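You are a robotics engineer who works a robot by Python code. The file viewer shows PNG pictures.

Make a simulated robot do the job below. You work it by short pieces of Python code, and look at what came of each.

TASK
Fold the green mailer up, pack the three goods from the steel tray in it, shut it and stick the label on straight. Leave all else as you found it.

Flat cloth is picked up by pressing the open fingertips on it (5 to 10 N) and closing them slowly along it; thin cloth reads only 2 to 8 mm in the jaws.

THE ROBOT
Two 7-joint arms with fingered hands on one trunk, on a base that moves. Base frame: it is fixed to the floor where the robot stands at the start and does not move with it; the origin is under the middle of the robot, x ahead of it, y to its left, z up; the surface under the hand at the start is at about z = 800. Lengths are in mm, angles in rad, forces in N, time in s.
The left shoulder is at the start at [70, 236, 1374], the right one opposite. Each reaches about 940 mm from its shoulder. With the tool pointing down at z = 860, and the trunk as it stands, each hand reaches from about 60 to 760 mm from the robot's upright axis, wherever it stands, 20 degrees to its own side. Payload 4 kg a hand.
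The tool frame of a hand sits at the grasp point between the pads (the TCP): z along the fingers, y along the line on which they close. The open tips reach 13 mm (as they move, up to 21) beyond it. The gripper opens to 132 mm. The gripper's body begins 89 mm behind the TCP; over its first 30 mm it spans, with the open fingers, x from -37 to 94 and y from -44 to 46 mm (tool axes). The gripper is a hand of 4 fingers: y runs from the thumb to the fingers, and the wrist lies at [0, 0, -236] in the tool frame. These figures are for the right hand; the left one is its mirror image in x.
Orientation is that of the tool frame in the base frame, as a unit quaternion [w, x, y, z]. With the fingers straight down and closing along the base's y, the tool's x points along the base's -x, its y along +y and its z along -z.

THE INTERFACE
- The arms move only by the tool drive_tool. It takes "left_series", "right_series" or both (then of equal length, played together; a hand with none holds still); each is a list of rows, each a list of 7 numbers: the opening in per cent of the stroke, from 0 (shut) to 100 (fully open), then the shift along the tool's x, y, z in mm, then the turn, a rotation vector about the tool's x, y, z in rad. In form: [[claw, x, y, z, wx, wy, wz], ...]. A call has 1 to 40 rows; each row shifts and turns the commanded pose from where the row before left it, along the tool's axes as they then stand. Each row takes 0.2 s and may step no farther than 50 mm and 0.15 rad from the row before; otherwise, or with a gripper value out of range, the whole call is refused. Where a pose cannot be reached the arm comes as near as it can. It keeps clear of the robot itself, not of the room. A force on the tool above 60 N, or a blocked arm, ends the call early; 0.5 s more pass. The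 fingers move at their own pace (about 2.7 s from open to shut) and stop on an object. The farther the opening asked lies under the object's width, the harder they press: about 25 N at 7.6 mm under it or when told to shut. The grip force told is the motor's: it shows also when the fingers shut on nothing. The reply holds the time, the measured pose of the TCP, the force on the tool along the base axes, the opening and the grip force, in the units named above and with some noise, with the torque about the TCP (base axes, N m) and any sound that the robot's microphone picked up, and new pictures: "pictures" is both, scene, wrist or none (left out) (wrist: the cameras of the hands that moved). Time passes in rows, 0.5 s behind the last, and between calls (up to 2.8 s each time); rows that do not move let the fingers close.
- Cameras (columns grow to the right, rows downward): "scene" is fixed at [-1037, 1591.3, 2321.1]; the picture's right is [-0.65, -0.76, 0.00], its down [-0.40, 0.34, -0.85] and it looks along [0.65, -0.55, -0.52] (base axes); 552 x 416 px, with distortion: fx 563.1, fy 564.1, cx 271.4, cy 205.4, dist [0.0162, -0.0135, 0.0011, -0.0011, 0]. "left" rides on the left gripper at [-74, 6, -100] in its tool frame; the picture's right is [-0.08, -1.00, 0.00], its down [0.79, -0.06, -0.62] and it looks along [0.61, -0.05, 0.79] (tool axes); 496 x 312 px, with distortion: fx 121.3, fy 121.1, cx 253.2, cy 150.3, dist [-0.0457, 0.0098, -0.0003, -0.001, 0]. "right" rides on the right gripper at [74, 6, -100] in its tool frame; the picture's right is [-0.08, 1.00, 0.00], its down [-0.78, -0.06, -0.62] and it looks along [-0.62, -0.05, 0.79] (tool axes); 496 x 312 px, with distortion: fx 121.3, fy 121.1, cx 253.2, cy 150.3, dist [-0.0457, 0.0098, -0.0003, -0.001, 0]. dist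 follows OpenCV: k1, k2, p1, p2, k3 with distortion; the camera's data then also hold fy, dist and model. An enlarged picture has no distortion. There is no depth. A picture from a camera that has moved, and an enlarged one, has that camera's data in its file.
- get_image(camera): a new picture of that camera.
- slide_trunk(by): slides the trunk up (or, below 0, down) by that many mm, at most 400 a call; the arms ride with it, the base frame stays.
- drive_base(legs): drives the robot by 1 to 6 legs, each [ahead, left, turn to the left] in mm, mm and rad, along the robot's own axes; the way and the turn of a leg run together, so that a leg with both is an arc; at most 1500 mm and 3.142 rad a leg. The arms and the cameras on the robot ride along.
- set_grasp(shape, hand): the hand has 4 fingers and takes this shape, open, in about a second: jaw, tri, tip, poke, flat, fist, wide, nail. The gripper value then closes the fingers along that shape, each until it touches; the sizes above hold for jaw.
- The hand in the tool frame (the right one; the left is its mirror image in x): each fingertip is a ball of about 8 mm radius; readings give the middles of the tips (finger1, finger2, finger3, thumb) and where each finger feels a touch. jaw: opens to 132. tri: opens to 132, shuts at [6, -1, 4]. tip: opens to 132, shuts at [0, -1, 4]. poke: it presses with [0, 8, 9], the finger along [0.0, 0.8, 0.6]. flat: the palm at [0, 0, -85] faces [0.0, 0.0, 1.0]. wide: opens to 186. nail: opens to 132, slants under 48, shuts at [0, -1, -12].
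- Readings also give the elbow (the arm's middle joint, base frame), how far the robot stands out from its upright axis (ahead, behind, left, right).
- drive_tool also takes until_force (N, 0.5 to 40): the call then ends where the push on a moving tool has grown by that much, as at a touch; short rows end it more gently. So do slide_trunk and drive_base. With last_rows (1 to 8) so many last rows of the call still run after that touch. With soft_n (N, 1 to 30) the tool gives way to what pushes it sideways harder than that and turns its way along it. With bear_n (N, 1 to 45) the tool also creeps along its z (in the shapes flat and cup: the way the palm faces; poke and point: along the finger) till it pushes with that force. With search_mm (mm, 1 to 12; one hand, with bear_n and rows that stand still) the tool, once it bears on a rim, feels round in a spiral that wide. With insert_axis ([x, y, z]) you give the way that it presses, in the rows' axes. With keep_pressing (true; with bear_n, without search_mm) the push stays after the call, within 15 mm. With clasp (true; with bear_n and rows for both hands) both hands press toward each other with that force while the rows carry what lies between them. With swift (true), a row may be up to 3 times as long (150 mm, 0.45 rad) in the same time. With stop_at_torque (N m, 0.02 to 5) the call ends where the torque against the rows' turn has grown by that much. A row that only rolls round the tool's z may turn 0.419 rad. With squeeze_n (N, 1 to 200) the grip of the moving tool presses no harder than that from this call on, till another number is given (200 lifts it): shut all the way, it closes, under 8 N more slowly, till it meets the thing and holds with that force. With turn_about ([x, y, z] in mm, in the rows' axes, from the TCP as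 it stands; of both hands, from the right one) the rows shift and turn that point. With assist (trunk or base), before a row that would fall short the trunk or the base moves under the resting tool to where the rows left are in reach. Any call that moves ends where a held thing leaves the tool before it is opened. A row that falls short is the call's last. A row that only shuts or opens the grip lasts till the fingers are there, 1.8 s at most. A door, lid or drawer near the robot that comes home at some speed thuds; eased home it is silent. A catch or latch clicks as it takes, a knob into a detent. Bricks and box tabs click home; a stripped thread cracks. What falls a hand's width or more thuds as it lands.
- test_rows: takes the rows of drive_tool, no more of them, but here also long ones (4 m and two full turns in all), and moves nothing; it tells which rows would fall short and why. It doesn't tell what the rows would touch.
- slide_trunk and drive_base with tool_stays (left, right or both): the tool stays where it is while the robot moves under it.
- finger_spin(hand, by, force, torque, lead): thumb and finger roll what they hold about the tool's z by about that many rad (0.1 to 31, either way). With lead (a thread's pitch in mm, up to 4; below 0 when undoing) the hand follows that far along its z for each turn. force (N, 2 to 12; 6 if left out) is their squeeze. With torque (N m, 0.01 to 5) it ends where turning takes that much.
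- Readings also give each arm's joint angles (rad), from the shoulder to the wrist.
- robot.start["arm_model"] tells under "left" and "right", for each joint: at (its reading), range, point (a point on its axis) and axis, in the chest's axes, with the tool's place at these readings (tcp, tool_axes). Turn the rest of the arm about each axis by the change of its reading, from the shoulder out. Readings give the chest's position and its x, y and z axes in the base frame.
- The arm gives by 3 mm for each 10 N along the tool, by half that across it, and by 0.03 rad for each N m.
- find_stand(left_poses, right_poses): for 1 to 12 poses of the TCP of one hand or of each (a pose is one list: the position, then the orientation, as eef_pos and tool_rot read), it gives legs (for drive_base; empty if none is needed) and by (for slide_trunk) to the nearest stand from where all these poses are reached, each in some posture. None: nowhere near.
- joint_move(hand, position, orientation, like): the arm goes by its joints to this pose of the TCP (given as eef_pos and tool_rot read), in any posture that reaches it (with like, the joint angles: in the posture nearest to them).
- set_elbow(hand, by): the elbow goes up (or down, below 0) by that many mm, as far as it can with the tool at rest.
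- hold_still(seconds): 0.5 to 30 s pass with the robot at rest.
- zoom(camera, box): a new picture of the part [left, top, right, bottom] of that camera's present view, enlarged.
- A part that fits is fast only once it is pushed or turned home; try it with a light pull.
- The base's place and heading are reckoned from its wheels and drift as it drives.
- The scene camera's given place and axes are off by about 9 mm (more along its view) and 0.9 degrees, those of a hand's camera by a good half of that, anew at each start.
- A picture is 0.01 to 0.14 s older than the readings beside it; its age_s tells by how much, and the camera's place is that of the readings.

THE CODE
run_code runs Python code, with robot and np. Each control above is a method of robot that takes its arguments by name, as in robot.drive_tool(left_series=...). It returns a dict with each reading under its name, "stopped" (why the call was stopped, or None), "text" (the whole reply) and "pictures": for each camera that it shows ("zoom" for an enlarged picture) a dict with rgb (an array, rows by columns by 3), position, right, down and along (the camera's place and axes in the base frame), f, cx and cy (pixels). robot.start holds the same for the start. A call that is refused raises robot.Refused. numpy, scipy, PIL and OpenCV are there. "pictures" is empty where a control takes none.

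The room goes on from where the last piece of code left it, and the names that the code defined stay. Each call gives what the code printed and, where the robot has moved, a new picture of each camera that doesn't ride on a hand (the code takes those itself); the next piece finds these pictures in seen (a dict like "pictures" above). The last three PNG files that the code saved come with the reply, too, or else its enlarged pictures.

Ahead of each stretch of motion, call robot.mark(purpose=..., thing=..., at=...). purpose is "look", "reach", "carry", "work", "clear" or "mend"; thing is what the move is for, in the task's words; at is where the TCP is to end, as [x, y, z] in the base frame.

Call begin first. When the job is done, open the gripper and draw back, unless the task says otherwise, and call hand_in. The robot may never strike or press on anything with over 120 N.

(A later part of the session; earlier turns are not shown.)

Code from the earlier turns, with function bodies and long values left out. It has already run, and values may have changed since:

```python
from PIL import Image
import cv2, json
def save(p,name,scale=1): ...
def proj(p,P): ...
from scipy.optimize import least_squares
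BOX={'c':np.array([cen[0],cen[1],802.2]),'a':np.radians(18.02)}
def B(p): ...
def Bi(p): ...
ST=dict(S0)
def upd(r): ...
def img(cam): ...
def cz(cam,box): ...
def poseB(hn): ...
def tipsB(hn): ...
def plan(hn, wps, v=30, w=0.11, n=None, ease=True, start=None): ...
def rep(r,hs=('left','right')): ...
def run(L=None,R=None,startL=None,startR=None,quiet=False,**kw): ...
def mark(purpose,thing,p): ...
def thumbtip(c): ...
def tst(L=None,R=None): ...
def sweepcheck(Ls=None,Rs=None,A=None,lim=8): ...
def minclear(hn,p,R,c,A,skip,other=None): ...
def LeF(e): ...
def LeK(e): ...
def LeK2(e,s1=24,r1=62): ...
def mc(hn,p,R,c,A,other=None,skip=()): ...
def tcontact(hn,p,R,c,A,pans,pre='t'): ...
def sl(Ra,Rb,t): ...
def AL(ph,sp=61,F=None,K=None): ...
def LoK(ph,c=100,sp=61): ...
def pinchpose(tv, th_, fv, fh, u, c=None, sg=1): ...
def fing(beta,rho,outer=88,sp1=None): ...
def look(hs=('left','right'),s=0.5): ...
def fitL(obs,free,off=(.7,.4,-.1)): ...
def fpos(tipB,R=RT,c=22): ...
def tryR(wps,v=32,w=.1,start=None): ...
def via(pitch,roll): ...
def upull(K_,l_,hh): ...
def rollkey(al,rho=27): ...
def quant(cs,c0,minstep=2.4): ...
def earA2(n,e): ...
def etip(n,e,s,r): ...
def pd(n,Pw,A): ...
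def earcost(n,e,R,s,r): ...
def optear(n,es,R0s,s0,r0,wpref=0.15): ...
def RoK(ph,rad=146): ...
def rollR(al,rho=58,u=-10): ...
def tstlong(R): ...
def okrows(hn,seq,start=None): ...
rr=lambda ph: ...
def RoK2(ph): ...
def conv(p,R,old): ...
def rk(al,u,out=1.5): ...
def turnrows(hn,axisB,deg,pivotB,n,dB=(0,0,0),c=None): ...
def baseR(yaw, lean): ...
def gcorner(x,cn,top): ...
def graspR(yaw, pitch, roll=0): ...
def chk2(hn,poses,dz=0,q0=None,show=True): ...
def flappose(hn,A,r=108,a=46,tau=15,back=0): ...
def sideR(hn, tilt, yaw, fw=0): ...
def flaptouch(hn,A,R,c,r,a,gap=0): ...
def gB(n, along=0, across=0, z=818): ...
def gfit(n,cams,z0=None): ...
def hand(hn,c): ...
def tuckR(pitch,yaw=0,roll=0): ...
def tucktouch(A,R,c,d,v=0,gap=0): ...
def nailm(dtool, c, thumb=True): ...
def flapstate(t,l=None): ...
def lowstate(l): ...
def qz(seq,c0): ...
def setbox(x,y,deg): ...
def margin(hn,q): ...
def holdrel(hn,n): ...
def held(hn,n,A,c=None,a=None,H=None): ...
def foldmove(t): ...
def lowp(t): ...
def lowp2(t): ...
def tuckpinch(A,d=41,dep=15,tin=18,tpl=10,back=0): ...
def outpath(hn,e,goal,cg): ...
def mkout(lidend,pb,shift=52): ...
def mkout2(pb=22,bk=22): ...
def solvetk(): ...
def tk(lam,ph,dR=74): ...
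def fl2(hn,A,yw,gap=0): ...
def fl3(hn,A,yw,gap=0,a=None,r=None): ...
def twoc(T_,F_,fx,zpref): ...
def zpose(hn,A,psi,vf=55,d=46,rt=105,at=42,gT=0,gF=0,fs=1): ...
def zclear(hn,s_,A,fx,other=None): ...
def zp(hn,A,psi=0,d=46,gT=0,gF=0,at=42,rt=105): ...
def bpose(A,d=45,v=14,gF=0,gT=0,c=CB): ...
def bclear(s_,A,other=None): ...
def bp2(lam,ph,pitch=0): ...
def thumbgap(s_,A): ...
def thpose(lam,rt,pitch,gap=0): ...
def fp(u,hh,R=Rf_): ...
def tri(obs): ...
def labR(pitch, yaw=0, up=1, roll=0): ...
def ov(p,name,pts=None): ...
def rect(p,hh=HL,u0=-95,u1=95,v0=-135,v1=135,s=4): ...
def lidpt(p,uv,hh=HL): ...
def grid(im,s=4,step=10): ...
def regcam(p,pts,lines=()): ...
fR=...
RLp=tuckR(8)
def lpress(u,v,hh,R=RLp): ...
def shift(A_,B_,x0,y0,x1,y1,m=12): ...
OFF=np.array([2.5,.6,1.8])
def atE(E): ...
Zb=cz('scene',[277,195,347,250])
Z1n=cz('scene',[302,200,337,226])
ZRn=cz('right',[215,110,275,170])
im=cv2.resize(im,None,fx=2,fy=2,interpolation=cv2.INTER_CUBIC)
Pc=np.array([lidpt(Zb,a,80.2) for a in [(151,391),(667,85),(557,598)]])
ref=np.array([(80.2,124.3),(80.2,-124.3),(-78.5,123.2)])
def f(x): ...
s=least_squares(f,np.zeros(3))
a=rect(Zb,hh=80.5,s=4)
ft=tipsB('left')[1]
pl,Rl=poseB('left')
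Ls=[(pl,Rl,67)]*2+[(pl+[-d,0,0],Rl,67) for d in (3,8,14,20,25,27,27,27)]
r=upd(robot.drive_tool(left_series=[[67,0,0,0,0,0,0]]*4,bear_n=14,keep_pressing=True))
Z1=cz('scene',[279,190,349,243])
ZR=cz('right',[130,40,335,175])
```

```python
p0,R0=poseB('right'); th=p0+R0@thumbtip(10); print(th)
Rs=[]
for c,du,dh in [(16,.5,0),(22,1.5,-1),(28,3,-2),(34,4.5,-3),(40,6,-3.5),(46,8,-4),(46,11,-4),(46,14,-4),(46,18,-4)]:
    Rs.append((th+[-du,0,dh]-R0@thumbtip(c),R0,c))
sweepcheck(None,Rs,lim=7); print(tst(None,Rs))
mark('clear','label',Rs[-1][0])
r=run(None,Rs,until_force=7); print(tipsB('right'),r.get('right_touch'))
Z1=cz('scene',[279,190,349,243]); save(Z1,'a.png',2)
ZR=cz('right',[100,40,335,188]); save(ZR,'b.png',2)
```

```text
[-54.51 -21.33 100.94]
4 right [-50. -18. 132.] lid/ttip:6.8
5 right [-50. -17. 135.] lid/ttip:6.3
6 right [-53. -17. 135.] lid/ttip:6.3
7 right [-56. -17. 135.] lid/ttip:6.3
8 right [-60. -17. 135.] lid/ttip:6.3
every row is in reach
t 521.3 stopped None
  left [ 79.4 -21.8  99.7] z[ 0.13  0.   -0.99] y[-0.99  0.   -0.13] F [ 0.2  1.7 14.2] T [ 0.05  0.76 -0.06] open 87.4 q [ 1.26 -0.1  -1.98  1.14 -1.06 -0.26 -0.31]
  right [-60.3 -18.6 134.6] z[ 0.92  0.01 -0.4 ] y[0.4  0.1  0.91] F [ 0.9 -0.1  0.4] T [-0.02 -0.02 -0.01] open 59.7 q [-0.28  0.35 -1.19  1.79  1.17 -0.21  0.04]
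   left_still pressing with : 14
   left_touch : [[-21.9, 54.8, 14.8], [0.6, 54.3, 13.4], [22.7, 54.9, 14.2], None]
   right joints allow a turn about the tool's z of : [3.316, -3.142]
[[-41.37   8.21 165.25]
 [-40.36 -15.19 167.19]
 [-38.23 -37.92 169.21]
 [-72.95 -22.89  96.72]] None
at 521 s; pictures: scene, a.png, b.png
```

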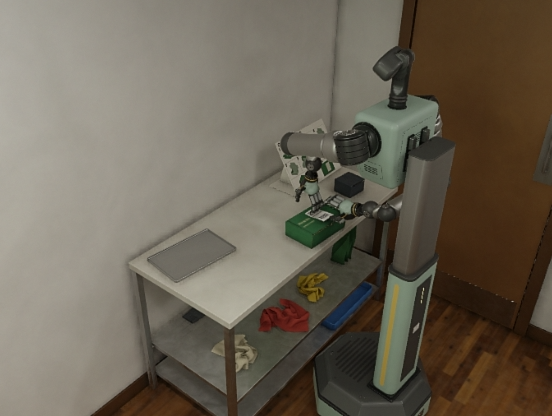

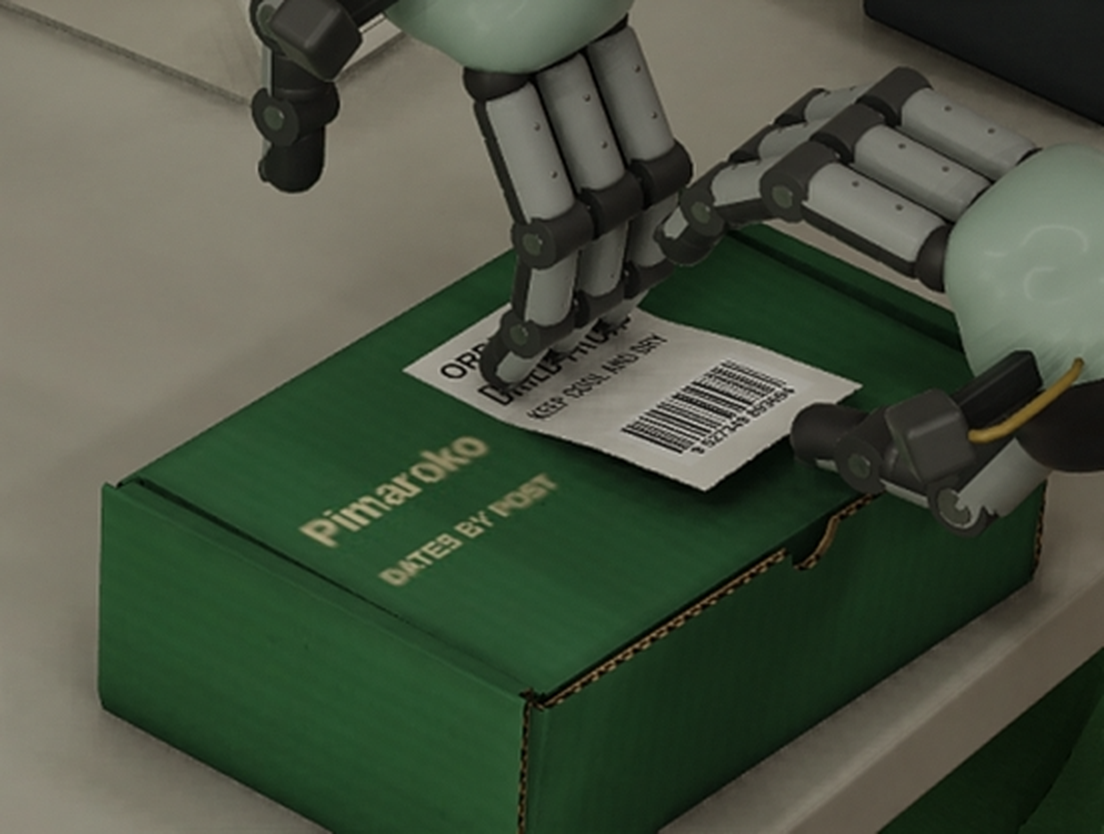

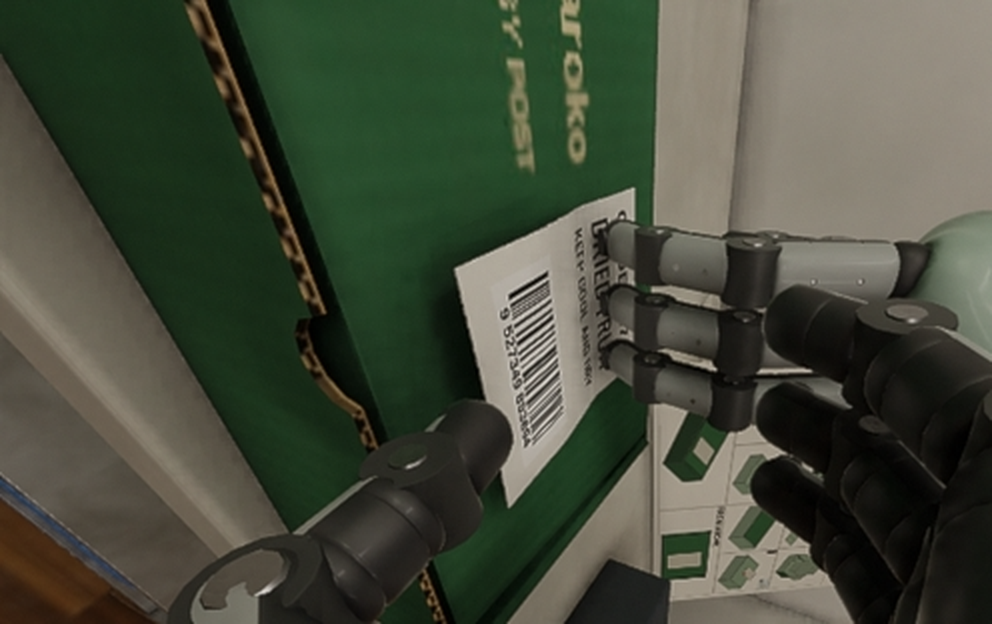

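```python
p0,R0=poseB('right')
pe=np.array([-145,-170,205.]); Re=labR(24,0)
Rs=qz(plan('right',[(p0+[-28,-4,18],None,52),(np.array([-122,-70,185.]),Re,76),(pe,Re,100)],v=26),46)
sweepcheck(None,Rs,lim=10); t_=tst(None,Rs); print(len(Rs),t_)
mark('clear','label',pe)
r=run(None,Rs)
pl,Rl=poseB('left'); ft=tipsB('left')[1]; print(ft)
ds=[0,2,6,12,19,26,33,40,47,54,61,67,72,75,75,75]
Ls=[(pl+[-d,0,0],Rl,67) for d in ds]
mark('work','label',Ls[-1][0])
r=run(Ls,None,bear_n=8); print(tipsB('left'))
Z1=cz('scene',[279,190,349,243]); save(Z1,'a.png',2)
PL=img('left'); save(PL,'b.png',2)
PR=img('right'); save(PR,'c.png',2)
```

```text
12 every row is in reach
t 524.8 stopped None
  left [ 79.2 -21.7 100.1] z[ 0.13 -0.   -0.99] y[-0.99  0.   -0.13] F [ 0.4  1.3 13.9] T [-0.14  0.71 -0.04] open 88.8 q [ 1.26 -0.09 -1.98  1.15 -1.06 -0.26 -0.31]
  right [-143.2 -170.2  204.6] z[ 0.91  0.   -0.41] y[0.41 0.   0.91] F [ 0.1  0.3 -0.7] T [ 0.02  0.05 -0.01] open 132.0 q [-0.64  0.81 -1.06  2.22  1.19 -0.09  0.21]
   left_still pressing with : 14
   left_touch : [[-24.4, 53.7, 14.4], [-1.2, 55.8, 13.8], [21.6, 54.3, 13.6], None]
   right joints allow a turn about the tool's z of : [2.793, -3.142]
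[ 27.49 -21.07  88.41]
t 528.5 stopped None
  left [  4.1 -21.8  99.8] z[ 0.14 -0.   -0.99] y[-0.99  0.   -0.14] F [ 3.1  0.  12.5] T [ 0.01  0.55 -0.02] open 90.1 q [ 1.23 -0.05 -1.97  1.4  -1.12 -0.41 -0.12]
  right [-142.9 -170.4  204.3] z[ 0.91  0.   -0.41] y[0.41 0.   0.91] F [-0.6 -0.1  0.9] T [-0.01 -0.03  0.  ] open 132.0 q [-0.64  0.81 -1.06  2.22  1.2  -0.09  0.21]
   left_mean force : [3.14, 0.93, 10.99]
   left_touch : [[-22.6, 55.8, 13.6], [-0.6, 57.0, 13.8], [27.0, 53.9, 13.5], None]
   right_mean force : [-0.27, -0.07, -0.18]
   left joints allow a turn about the tool's z of : [3.316, -3.491]
[[-47.35   1.57  86.3 ]
 [-48.79 -21.73  86.5 ]
 [-46.81 -44.84  86.18]
 [ 58.   -22.36 104.06]]
at 528 s; pictures: scene, a.png, b.png, c.png
```

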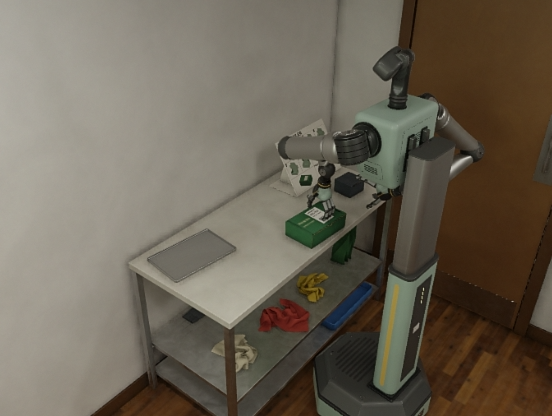

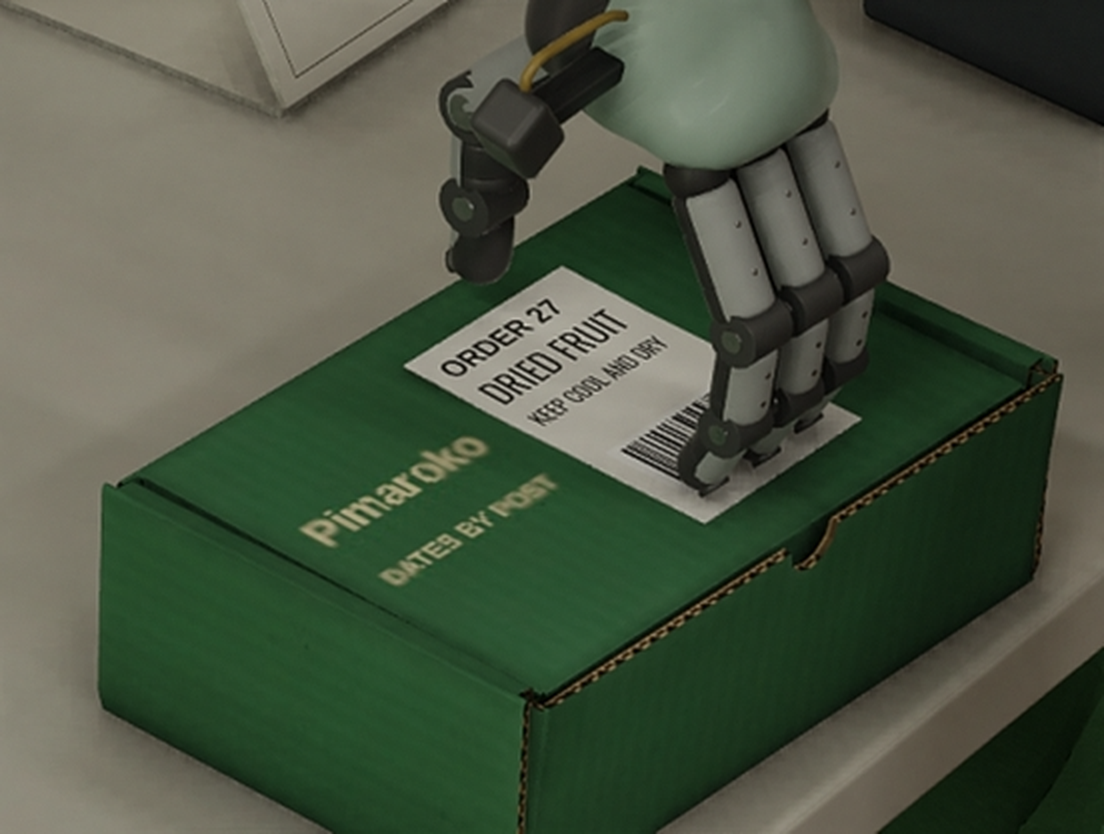

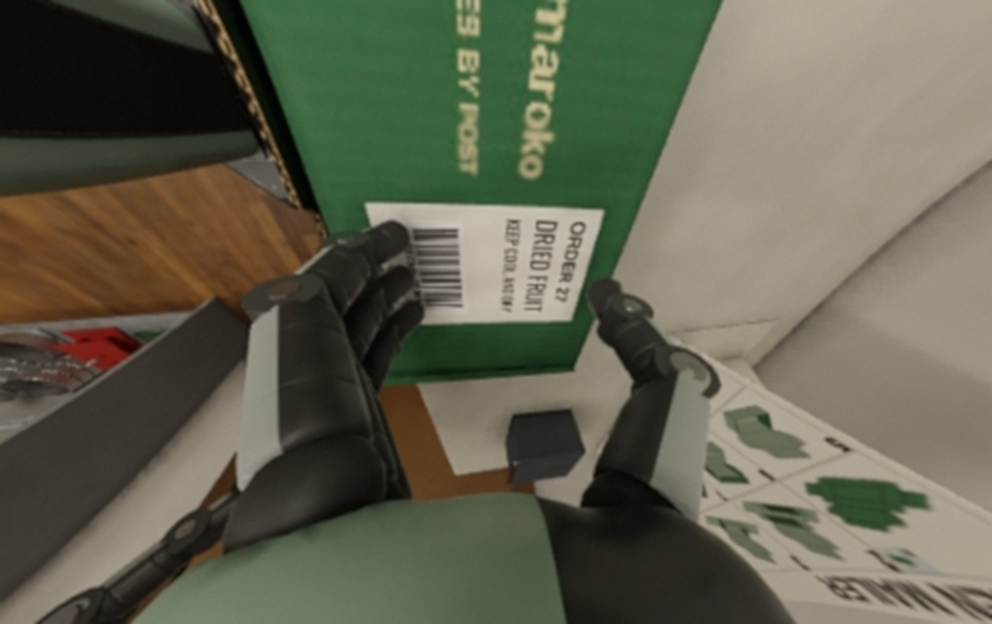

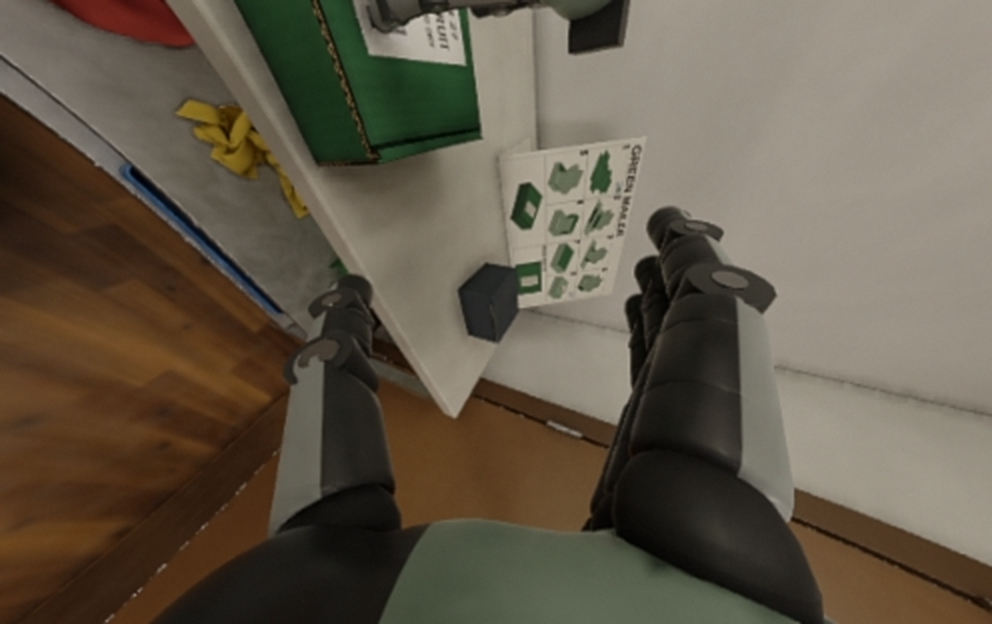

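```python
Z1n=cz('scene',[302,203,337,229]); save(Z1n,'a.png',2)
ZLn=cz('left',[170,85,320,180]); save(ZLn,'b.png',2)
ZRn=cz('right',[145,0,265,76]); save(ZRn,'c.png',2)
```

```text
at 528 s; pictures: a.png, b.png, c.png
```

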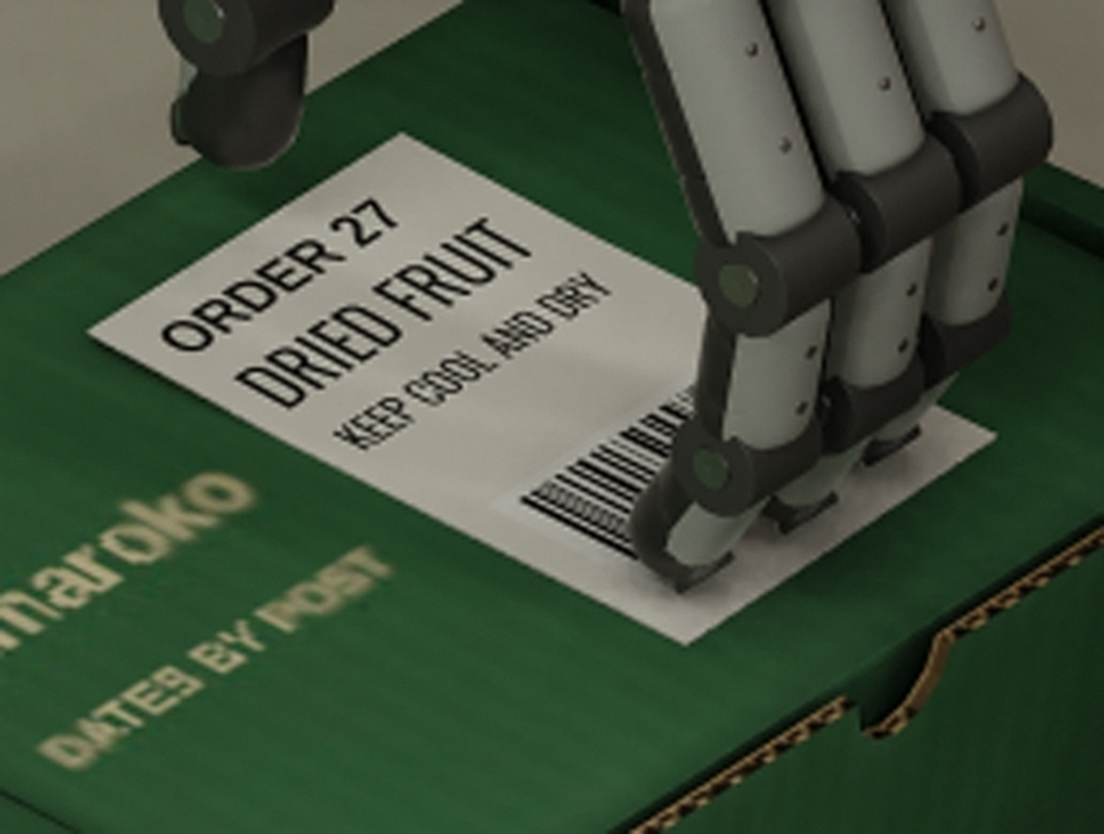

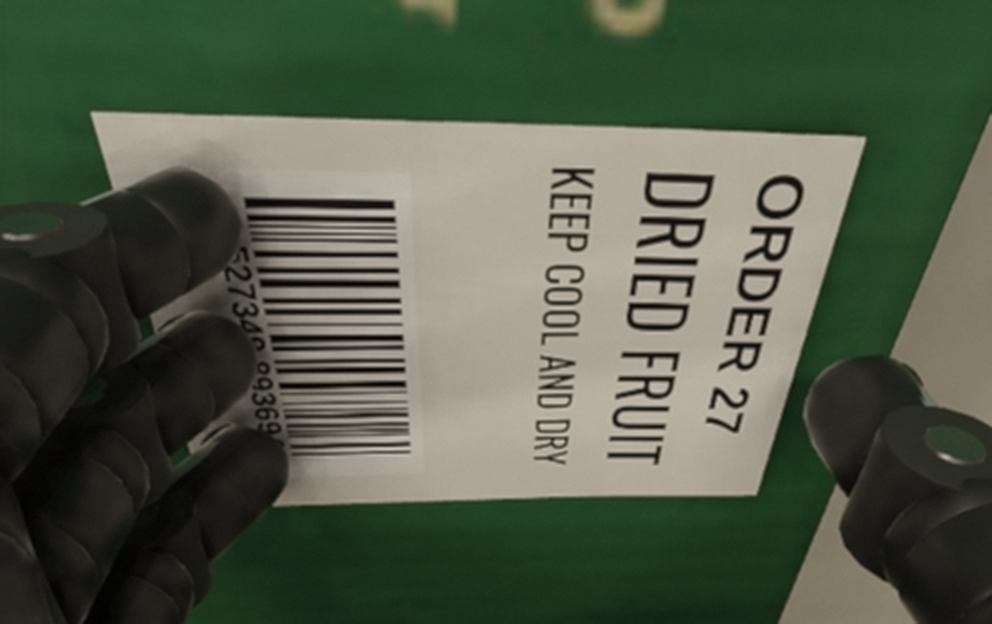

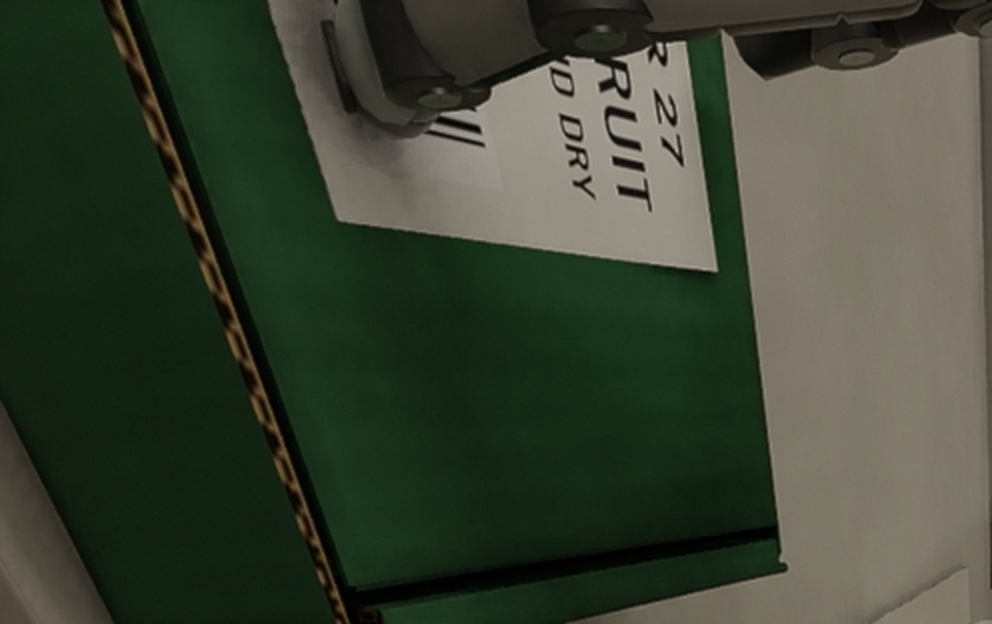

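```python
pl,Rl=poseB('left'); ft=tipsB('left')[1]; print(ft)
ds=[2,6,13,21,29,37,45,53,61,68,74,80,85,90,94,97,99,100,100,100,100]
Ls=[(pl+[d,0,d*0.025],Rl,67) for d in ds]
mark('work','label',Ls[-1][0])
r=run(Ls,None,bear_n=10); print(tipsB('left'))
Z1=cz('scene',[279,190,349,243]); save(Z1,'a.png',2)
Z1n=cz('scene',[302,203,337,229]); save(Z1n,'b.png',2)
ZRn=cz('right',[145,0,265,76]); save(ZRn,'c.png',2)
```

```text
[-48.79 -21.73  86.5 ]
t 533.2 stopped None
  left [102.6 -21.7 101.5] z[ 0.14 -0.   -0.99] y[-0.99  0.01 -0.14] F [-2.5 -0.7  9.7] T [0.02 0.58 0.02] open 87.9 q [ 1.26 -0.12 -1.97  1.04 -1.06 -0.22 -0.39]
  right [-143.2 -170.4  204.5] z[ 0.91  0.   -0.41] y[0.41 0.   0.91] F [-0.3  0.4 -0.1] T [0.03 0.01 0.03] open 132.0 q [-0.64  0.81 -1.06  2.22  1.19 -0.09  0.21]
   left_mean force : [-2.55, -0.68, 9.21]
   left_touch : [[-23.4, 56.2, 14.3], [-1.2, 54.9, 14.5], [23.2, 52.1, 13.3], None]
   right_mean force : [-0.25, -0.02, -0.14]
   left joints allow a turn about the tool's z of : [2.967, -5.061]
[[ 50.85   1.52  89.71]
 [ 51.36 -21.09  88.54]
 [ 54.34 -44.11  88.51]
 [156.53 -22.39 105.45]]
at 533 s; pictures: scene, a.png, b.png, c.png
```

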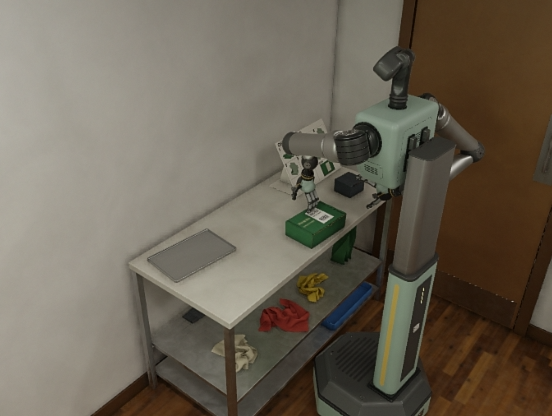

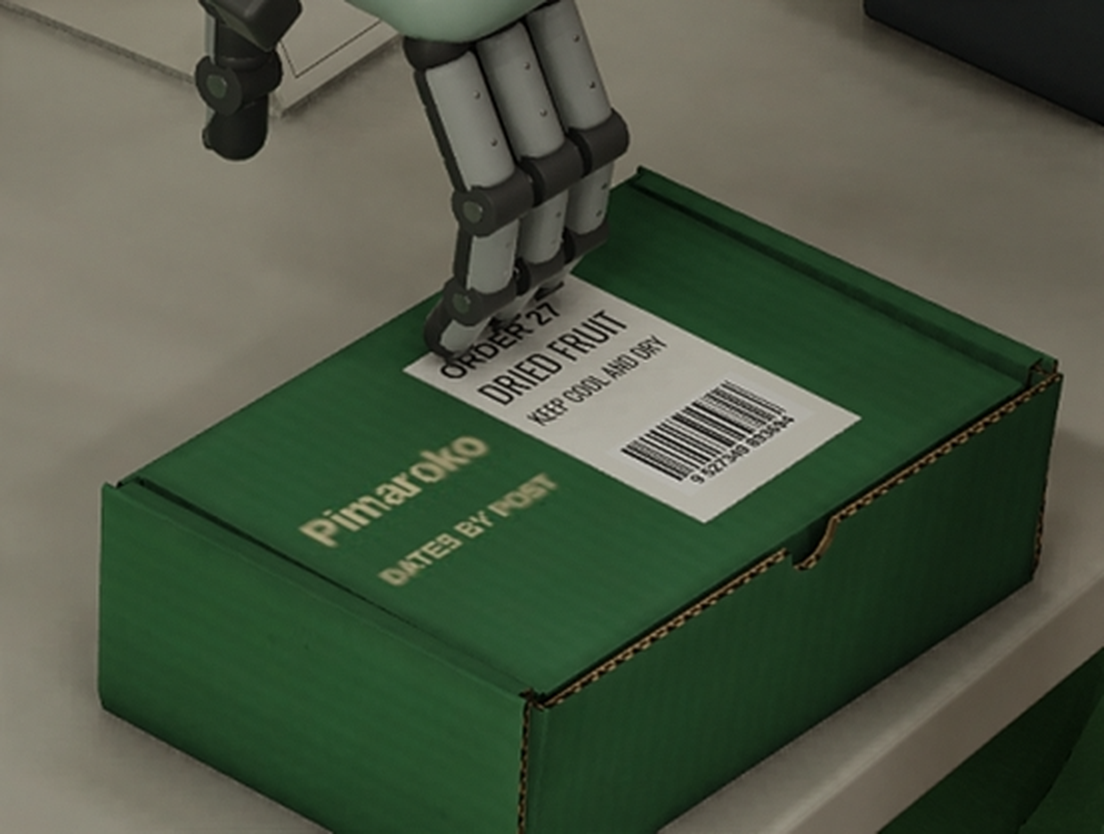

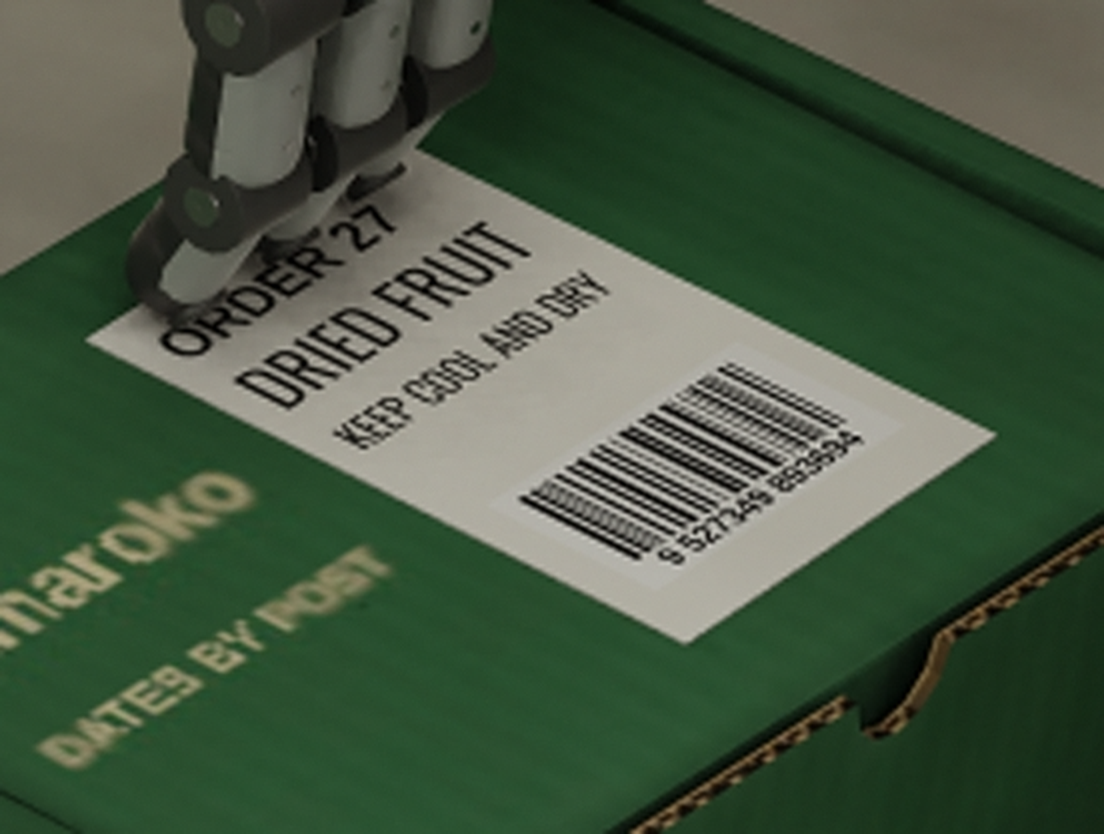

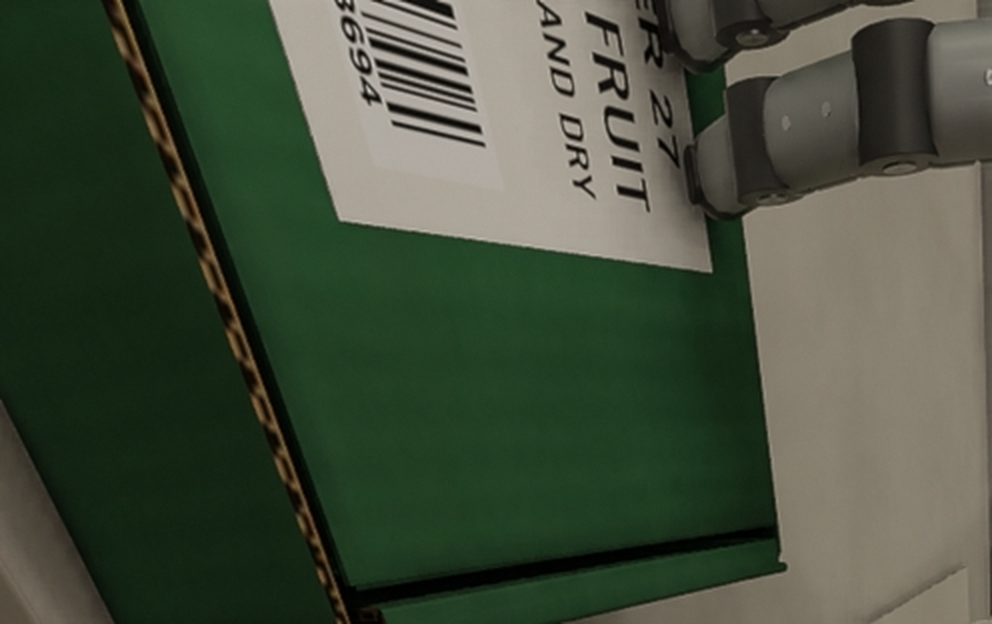

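```python
pl,Rl=poseB('left')
Ls=[(pl+np.array(d),Rl,67) for d in [(-.5,0,3),(-.5,0,9),(0,1,19),(0,4,30),(0,8,38)]]
mark('clear','label',Ls[-1][0])
r=run(Ls,None)
Z1=cz('scene',[279,195,349,248]); save(Z1,'a.png',2)
Z1m=cz('scene',[302,203,337,229]); save(Z1m,'b.png',2)
ZRn=cz('right',[145,0,265,76]); save(ZRn,'c.png',2)
```

```text
t 534.6 stopped None
  left [102.2 -14.3 136.6] z[ 0.15  0.   -0.99] y[-0.99  0.01 -0.15] F [ 0.1 -0.2 -1. ] T [ 0.01 -0.    0.01] open 88.0 q [ 1.32 -0.05 -1.92  1.19 -1.12 -0.26 -0.32]
  right [-142.8 -170.2  204.4] z[ 0.91  0.   -0.41] y[0.41 0.   0.91] F [ 0.3 -1.1  0.8] T [-0.01  0.    0.01] open 132.0 q [-0.64  0.81 -1.06  2.22  1.2  -0.09  0.21]
   left joints allow a turn about the tool's z of : [3.142, -4.712]
at 535 s; pictures: scene, a.png, b.png, c.png
```

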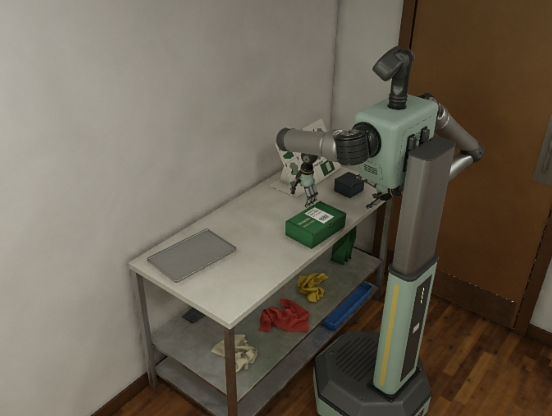

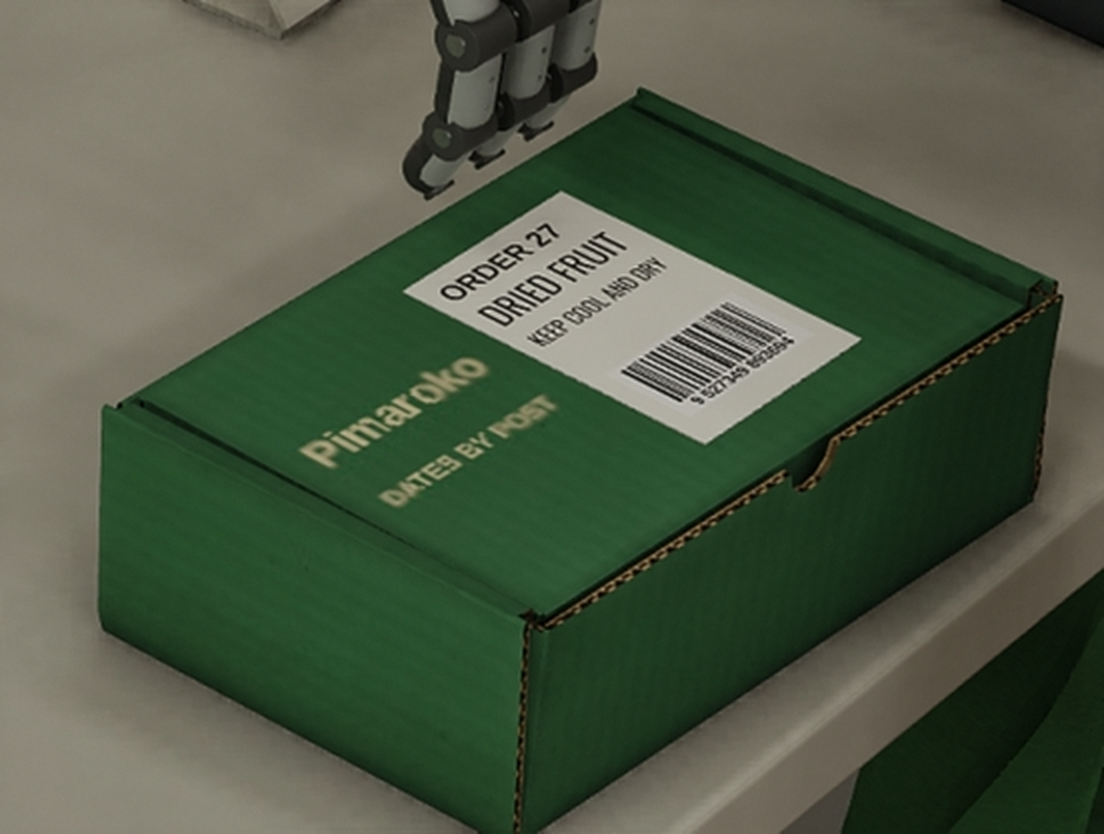

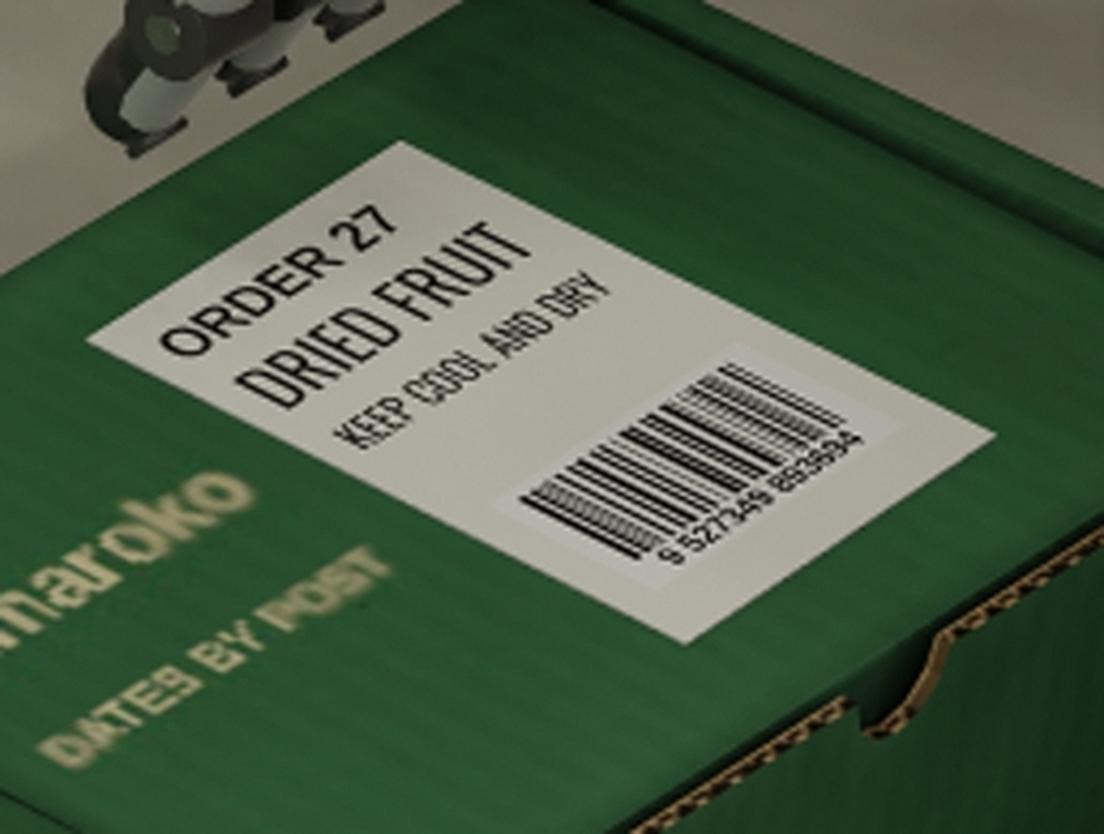

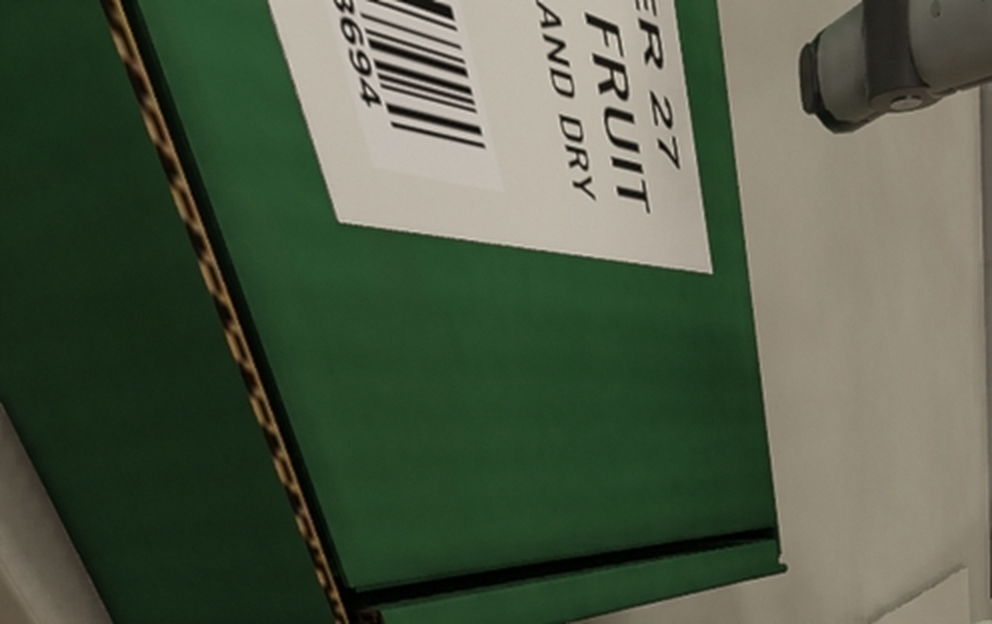

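```python
pe=np.array([0,215,245.])
Ls=qz(plan('left',[(np.array([85,35,185.]),None,78),(pe,tuckR(8,-20),100)],v=30),67)
sweepcheck(Ls,None,lim=15); t_=tst(Ls,None); print(len(Ls),t_)
mark('clear','green mailer',pe)
r=run(Ls,None)
PS=img('scene'); save(PS,'a.png',2)
Zf=cz('scene',[279,197,349,250]); save(Zf,'b.png',2)
Zm=cz('scene',[302,203,337,229])
def onlid(p,uv):
    hh=79.
    for _ in range(5):
        P=lidpt(p,uv,hh); hh=80.4-(79-P[0])*0.024
    return P
C=np.array([onlid(Zm,a) for a in [(86,340),(401,140),(997,435),(687,644)]]); print(C.round(1),C.mean(0).round(1))
d1=(C[0]-C[3])+(C[1]-C[2]); d2=(C[0]-C[1])+(C[3]-C[2]); print('label yaw',np.degrees(np.arctan2(d1[1],d1[0])),np.degrees(np.arctan2(-d2[0],d2[1])))
print('shift since lift',shift(cv2.cvtColor(np.asarray(Z1m['rgb']).astype(np.uint8),cv2.COLOR_RGB2GRAY).astype(np.float32),cv2.cvtColor(np.asarray(Zm['rgb']).astype(np.uint8),cv2.COLOR_RGB2GRAY).astype(np.float32),250,180,440,330))
Image.fromarray(grid(rect(Zf,hh=78.7,s=4),4)).save('c.png')
```

```text
12 every row is in reach
t 538.2 stopped None
  left [ -0.4 216.  246.6] z[ 0.13 -0.05 -0.99] y[-0.93  0.34 -0.14] F [-0.4  0.6 -0.4] T [ 0.01  0.01 -0.01] open 131.9 q [ 1.55  0.75 -1.9   2.16 -1.21 -0.32 -0.55]
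  right [-142.8 -168.3  204.9] z[ 0.91  0.   -0.41] y[0.41 0.   0.91] F [ 0.4  0.2 -0.5] T [ 0.01 -0.03 -0.01] open 132.0 q [-0.64  0.81 -1.06  2.22  1.2  -0.09  0.21]
   left joints allow a turn about the tool's z of : [2.443, -3.491]
[[ 57.4  15.8  79.9]
 [ 59.1 -60.7  79.9]
 [-55.5 -61.8  77.2]
 [-57.2  14.2  77.1]] [  1.  -23.1  78.5]
label yaw 0.6884720747225336 1.2923586895338552
shift since lift (np.int64(0), np.int64(0), 1.0)
at 538 s; pictures: scene, a.png, b.png, c.png
```

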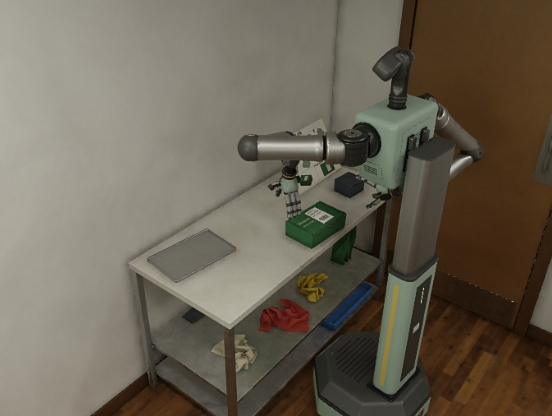

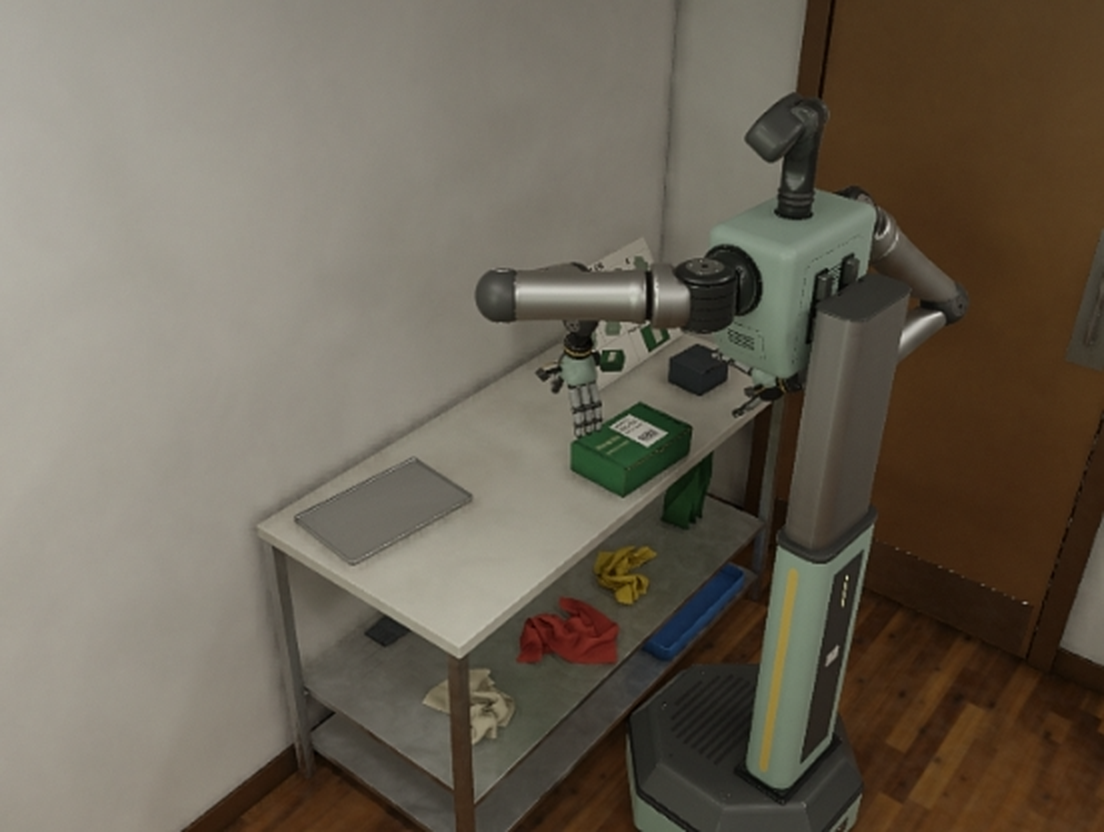

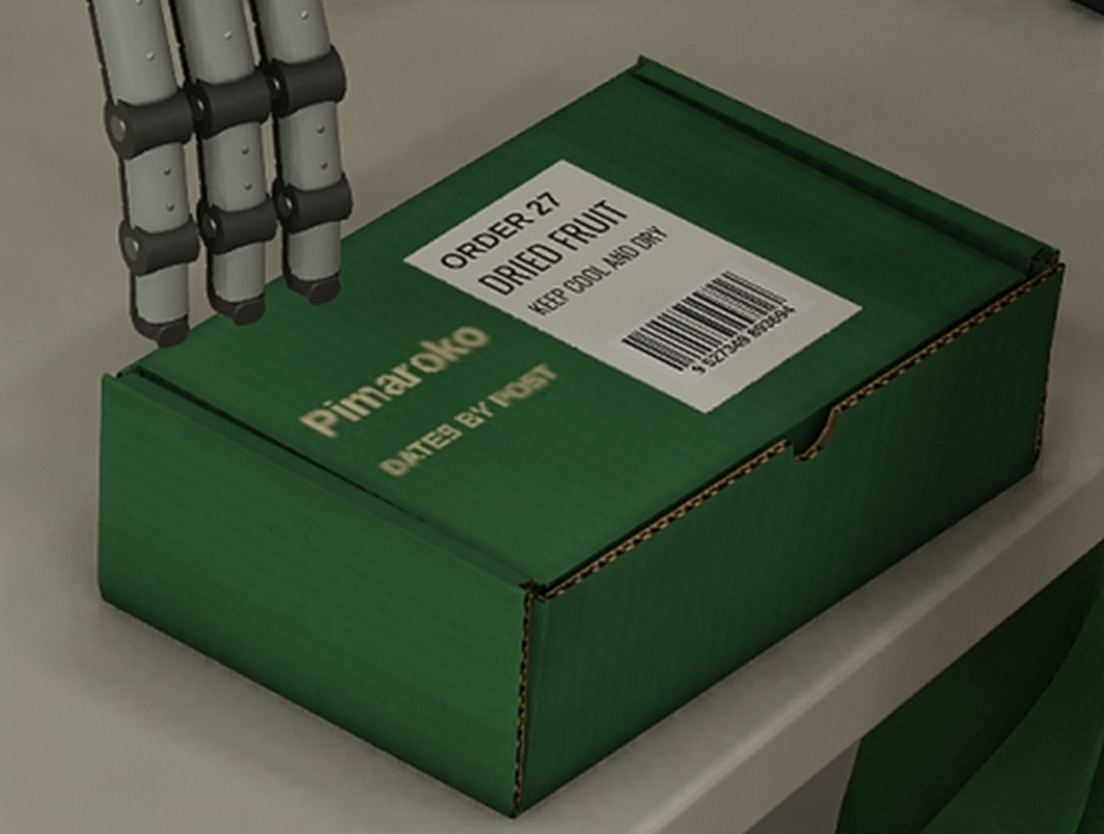

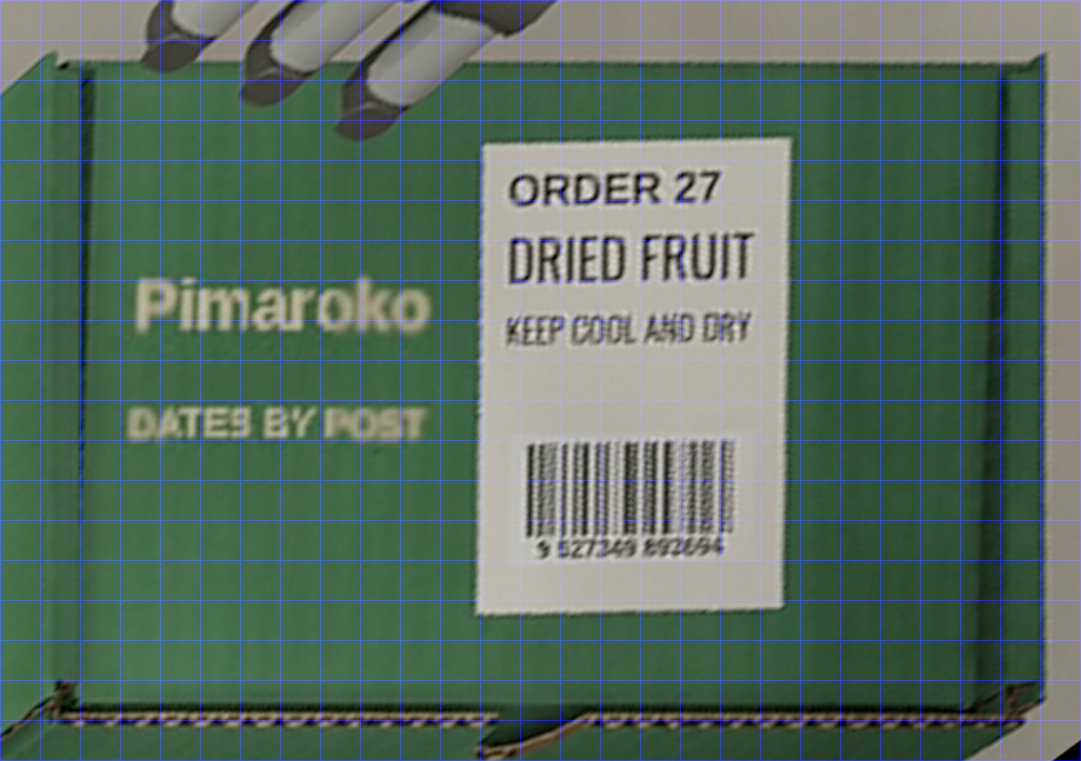

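```python
S0p=np.asarray(robot.start['pictures']['scene']['rgb']).astype(np.uint8); S1p=np.asarray(PS['rgb']).astype(np.uint8)
cr=lambda a:cv2.resize(a[105:385,120:410],None,fx=2,fy=2,interpolation=cv2.INTER_CUBIC)
Image.fromarray(np.hstack([cr(S0p),cr(S1p)])).save('a.png')
PL=img('left'); save(PL,'b.png',2)
Zd=cz('scene',[330,155,390,200]); save(Zd,'c.png',2)
```

```text
at 538 s; pictures: a.png, b.png, c.png
```

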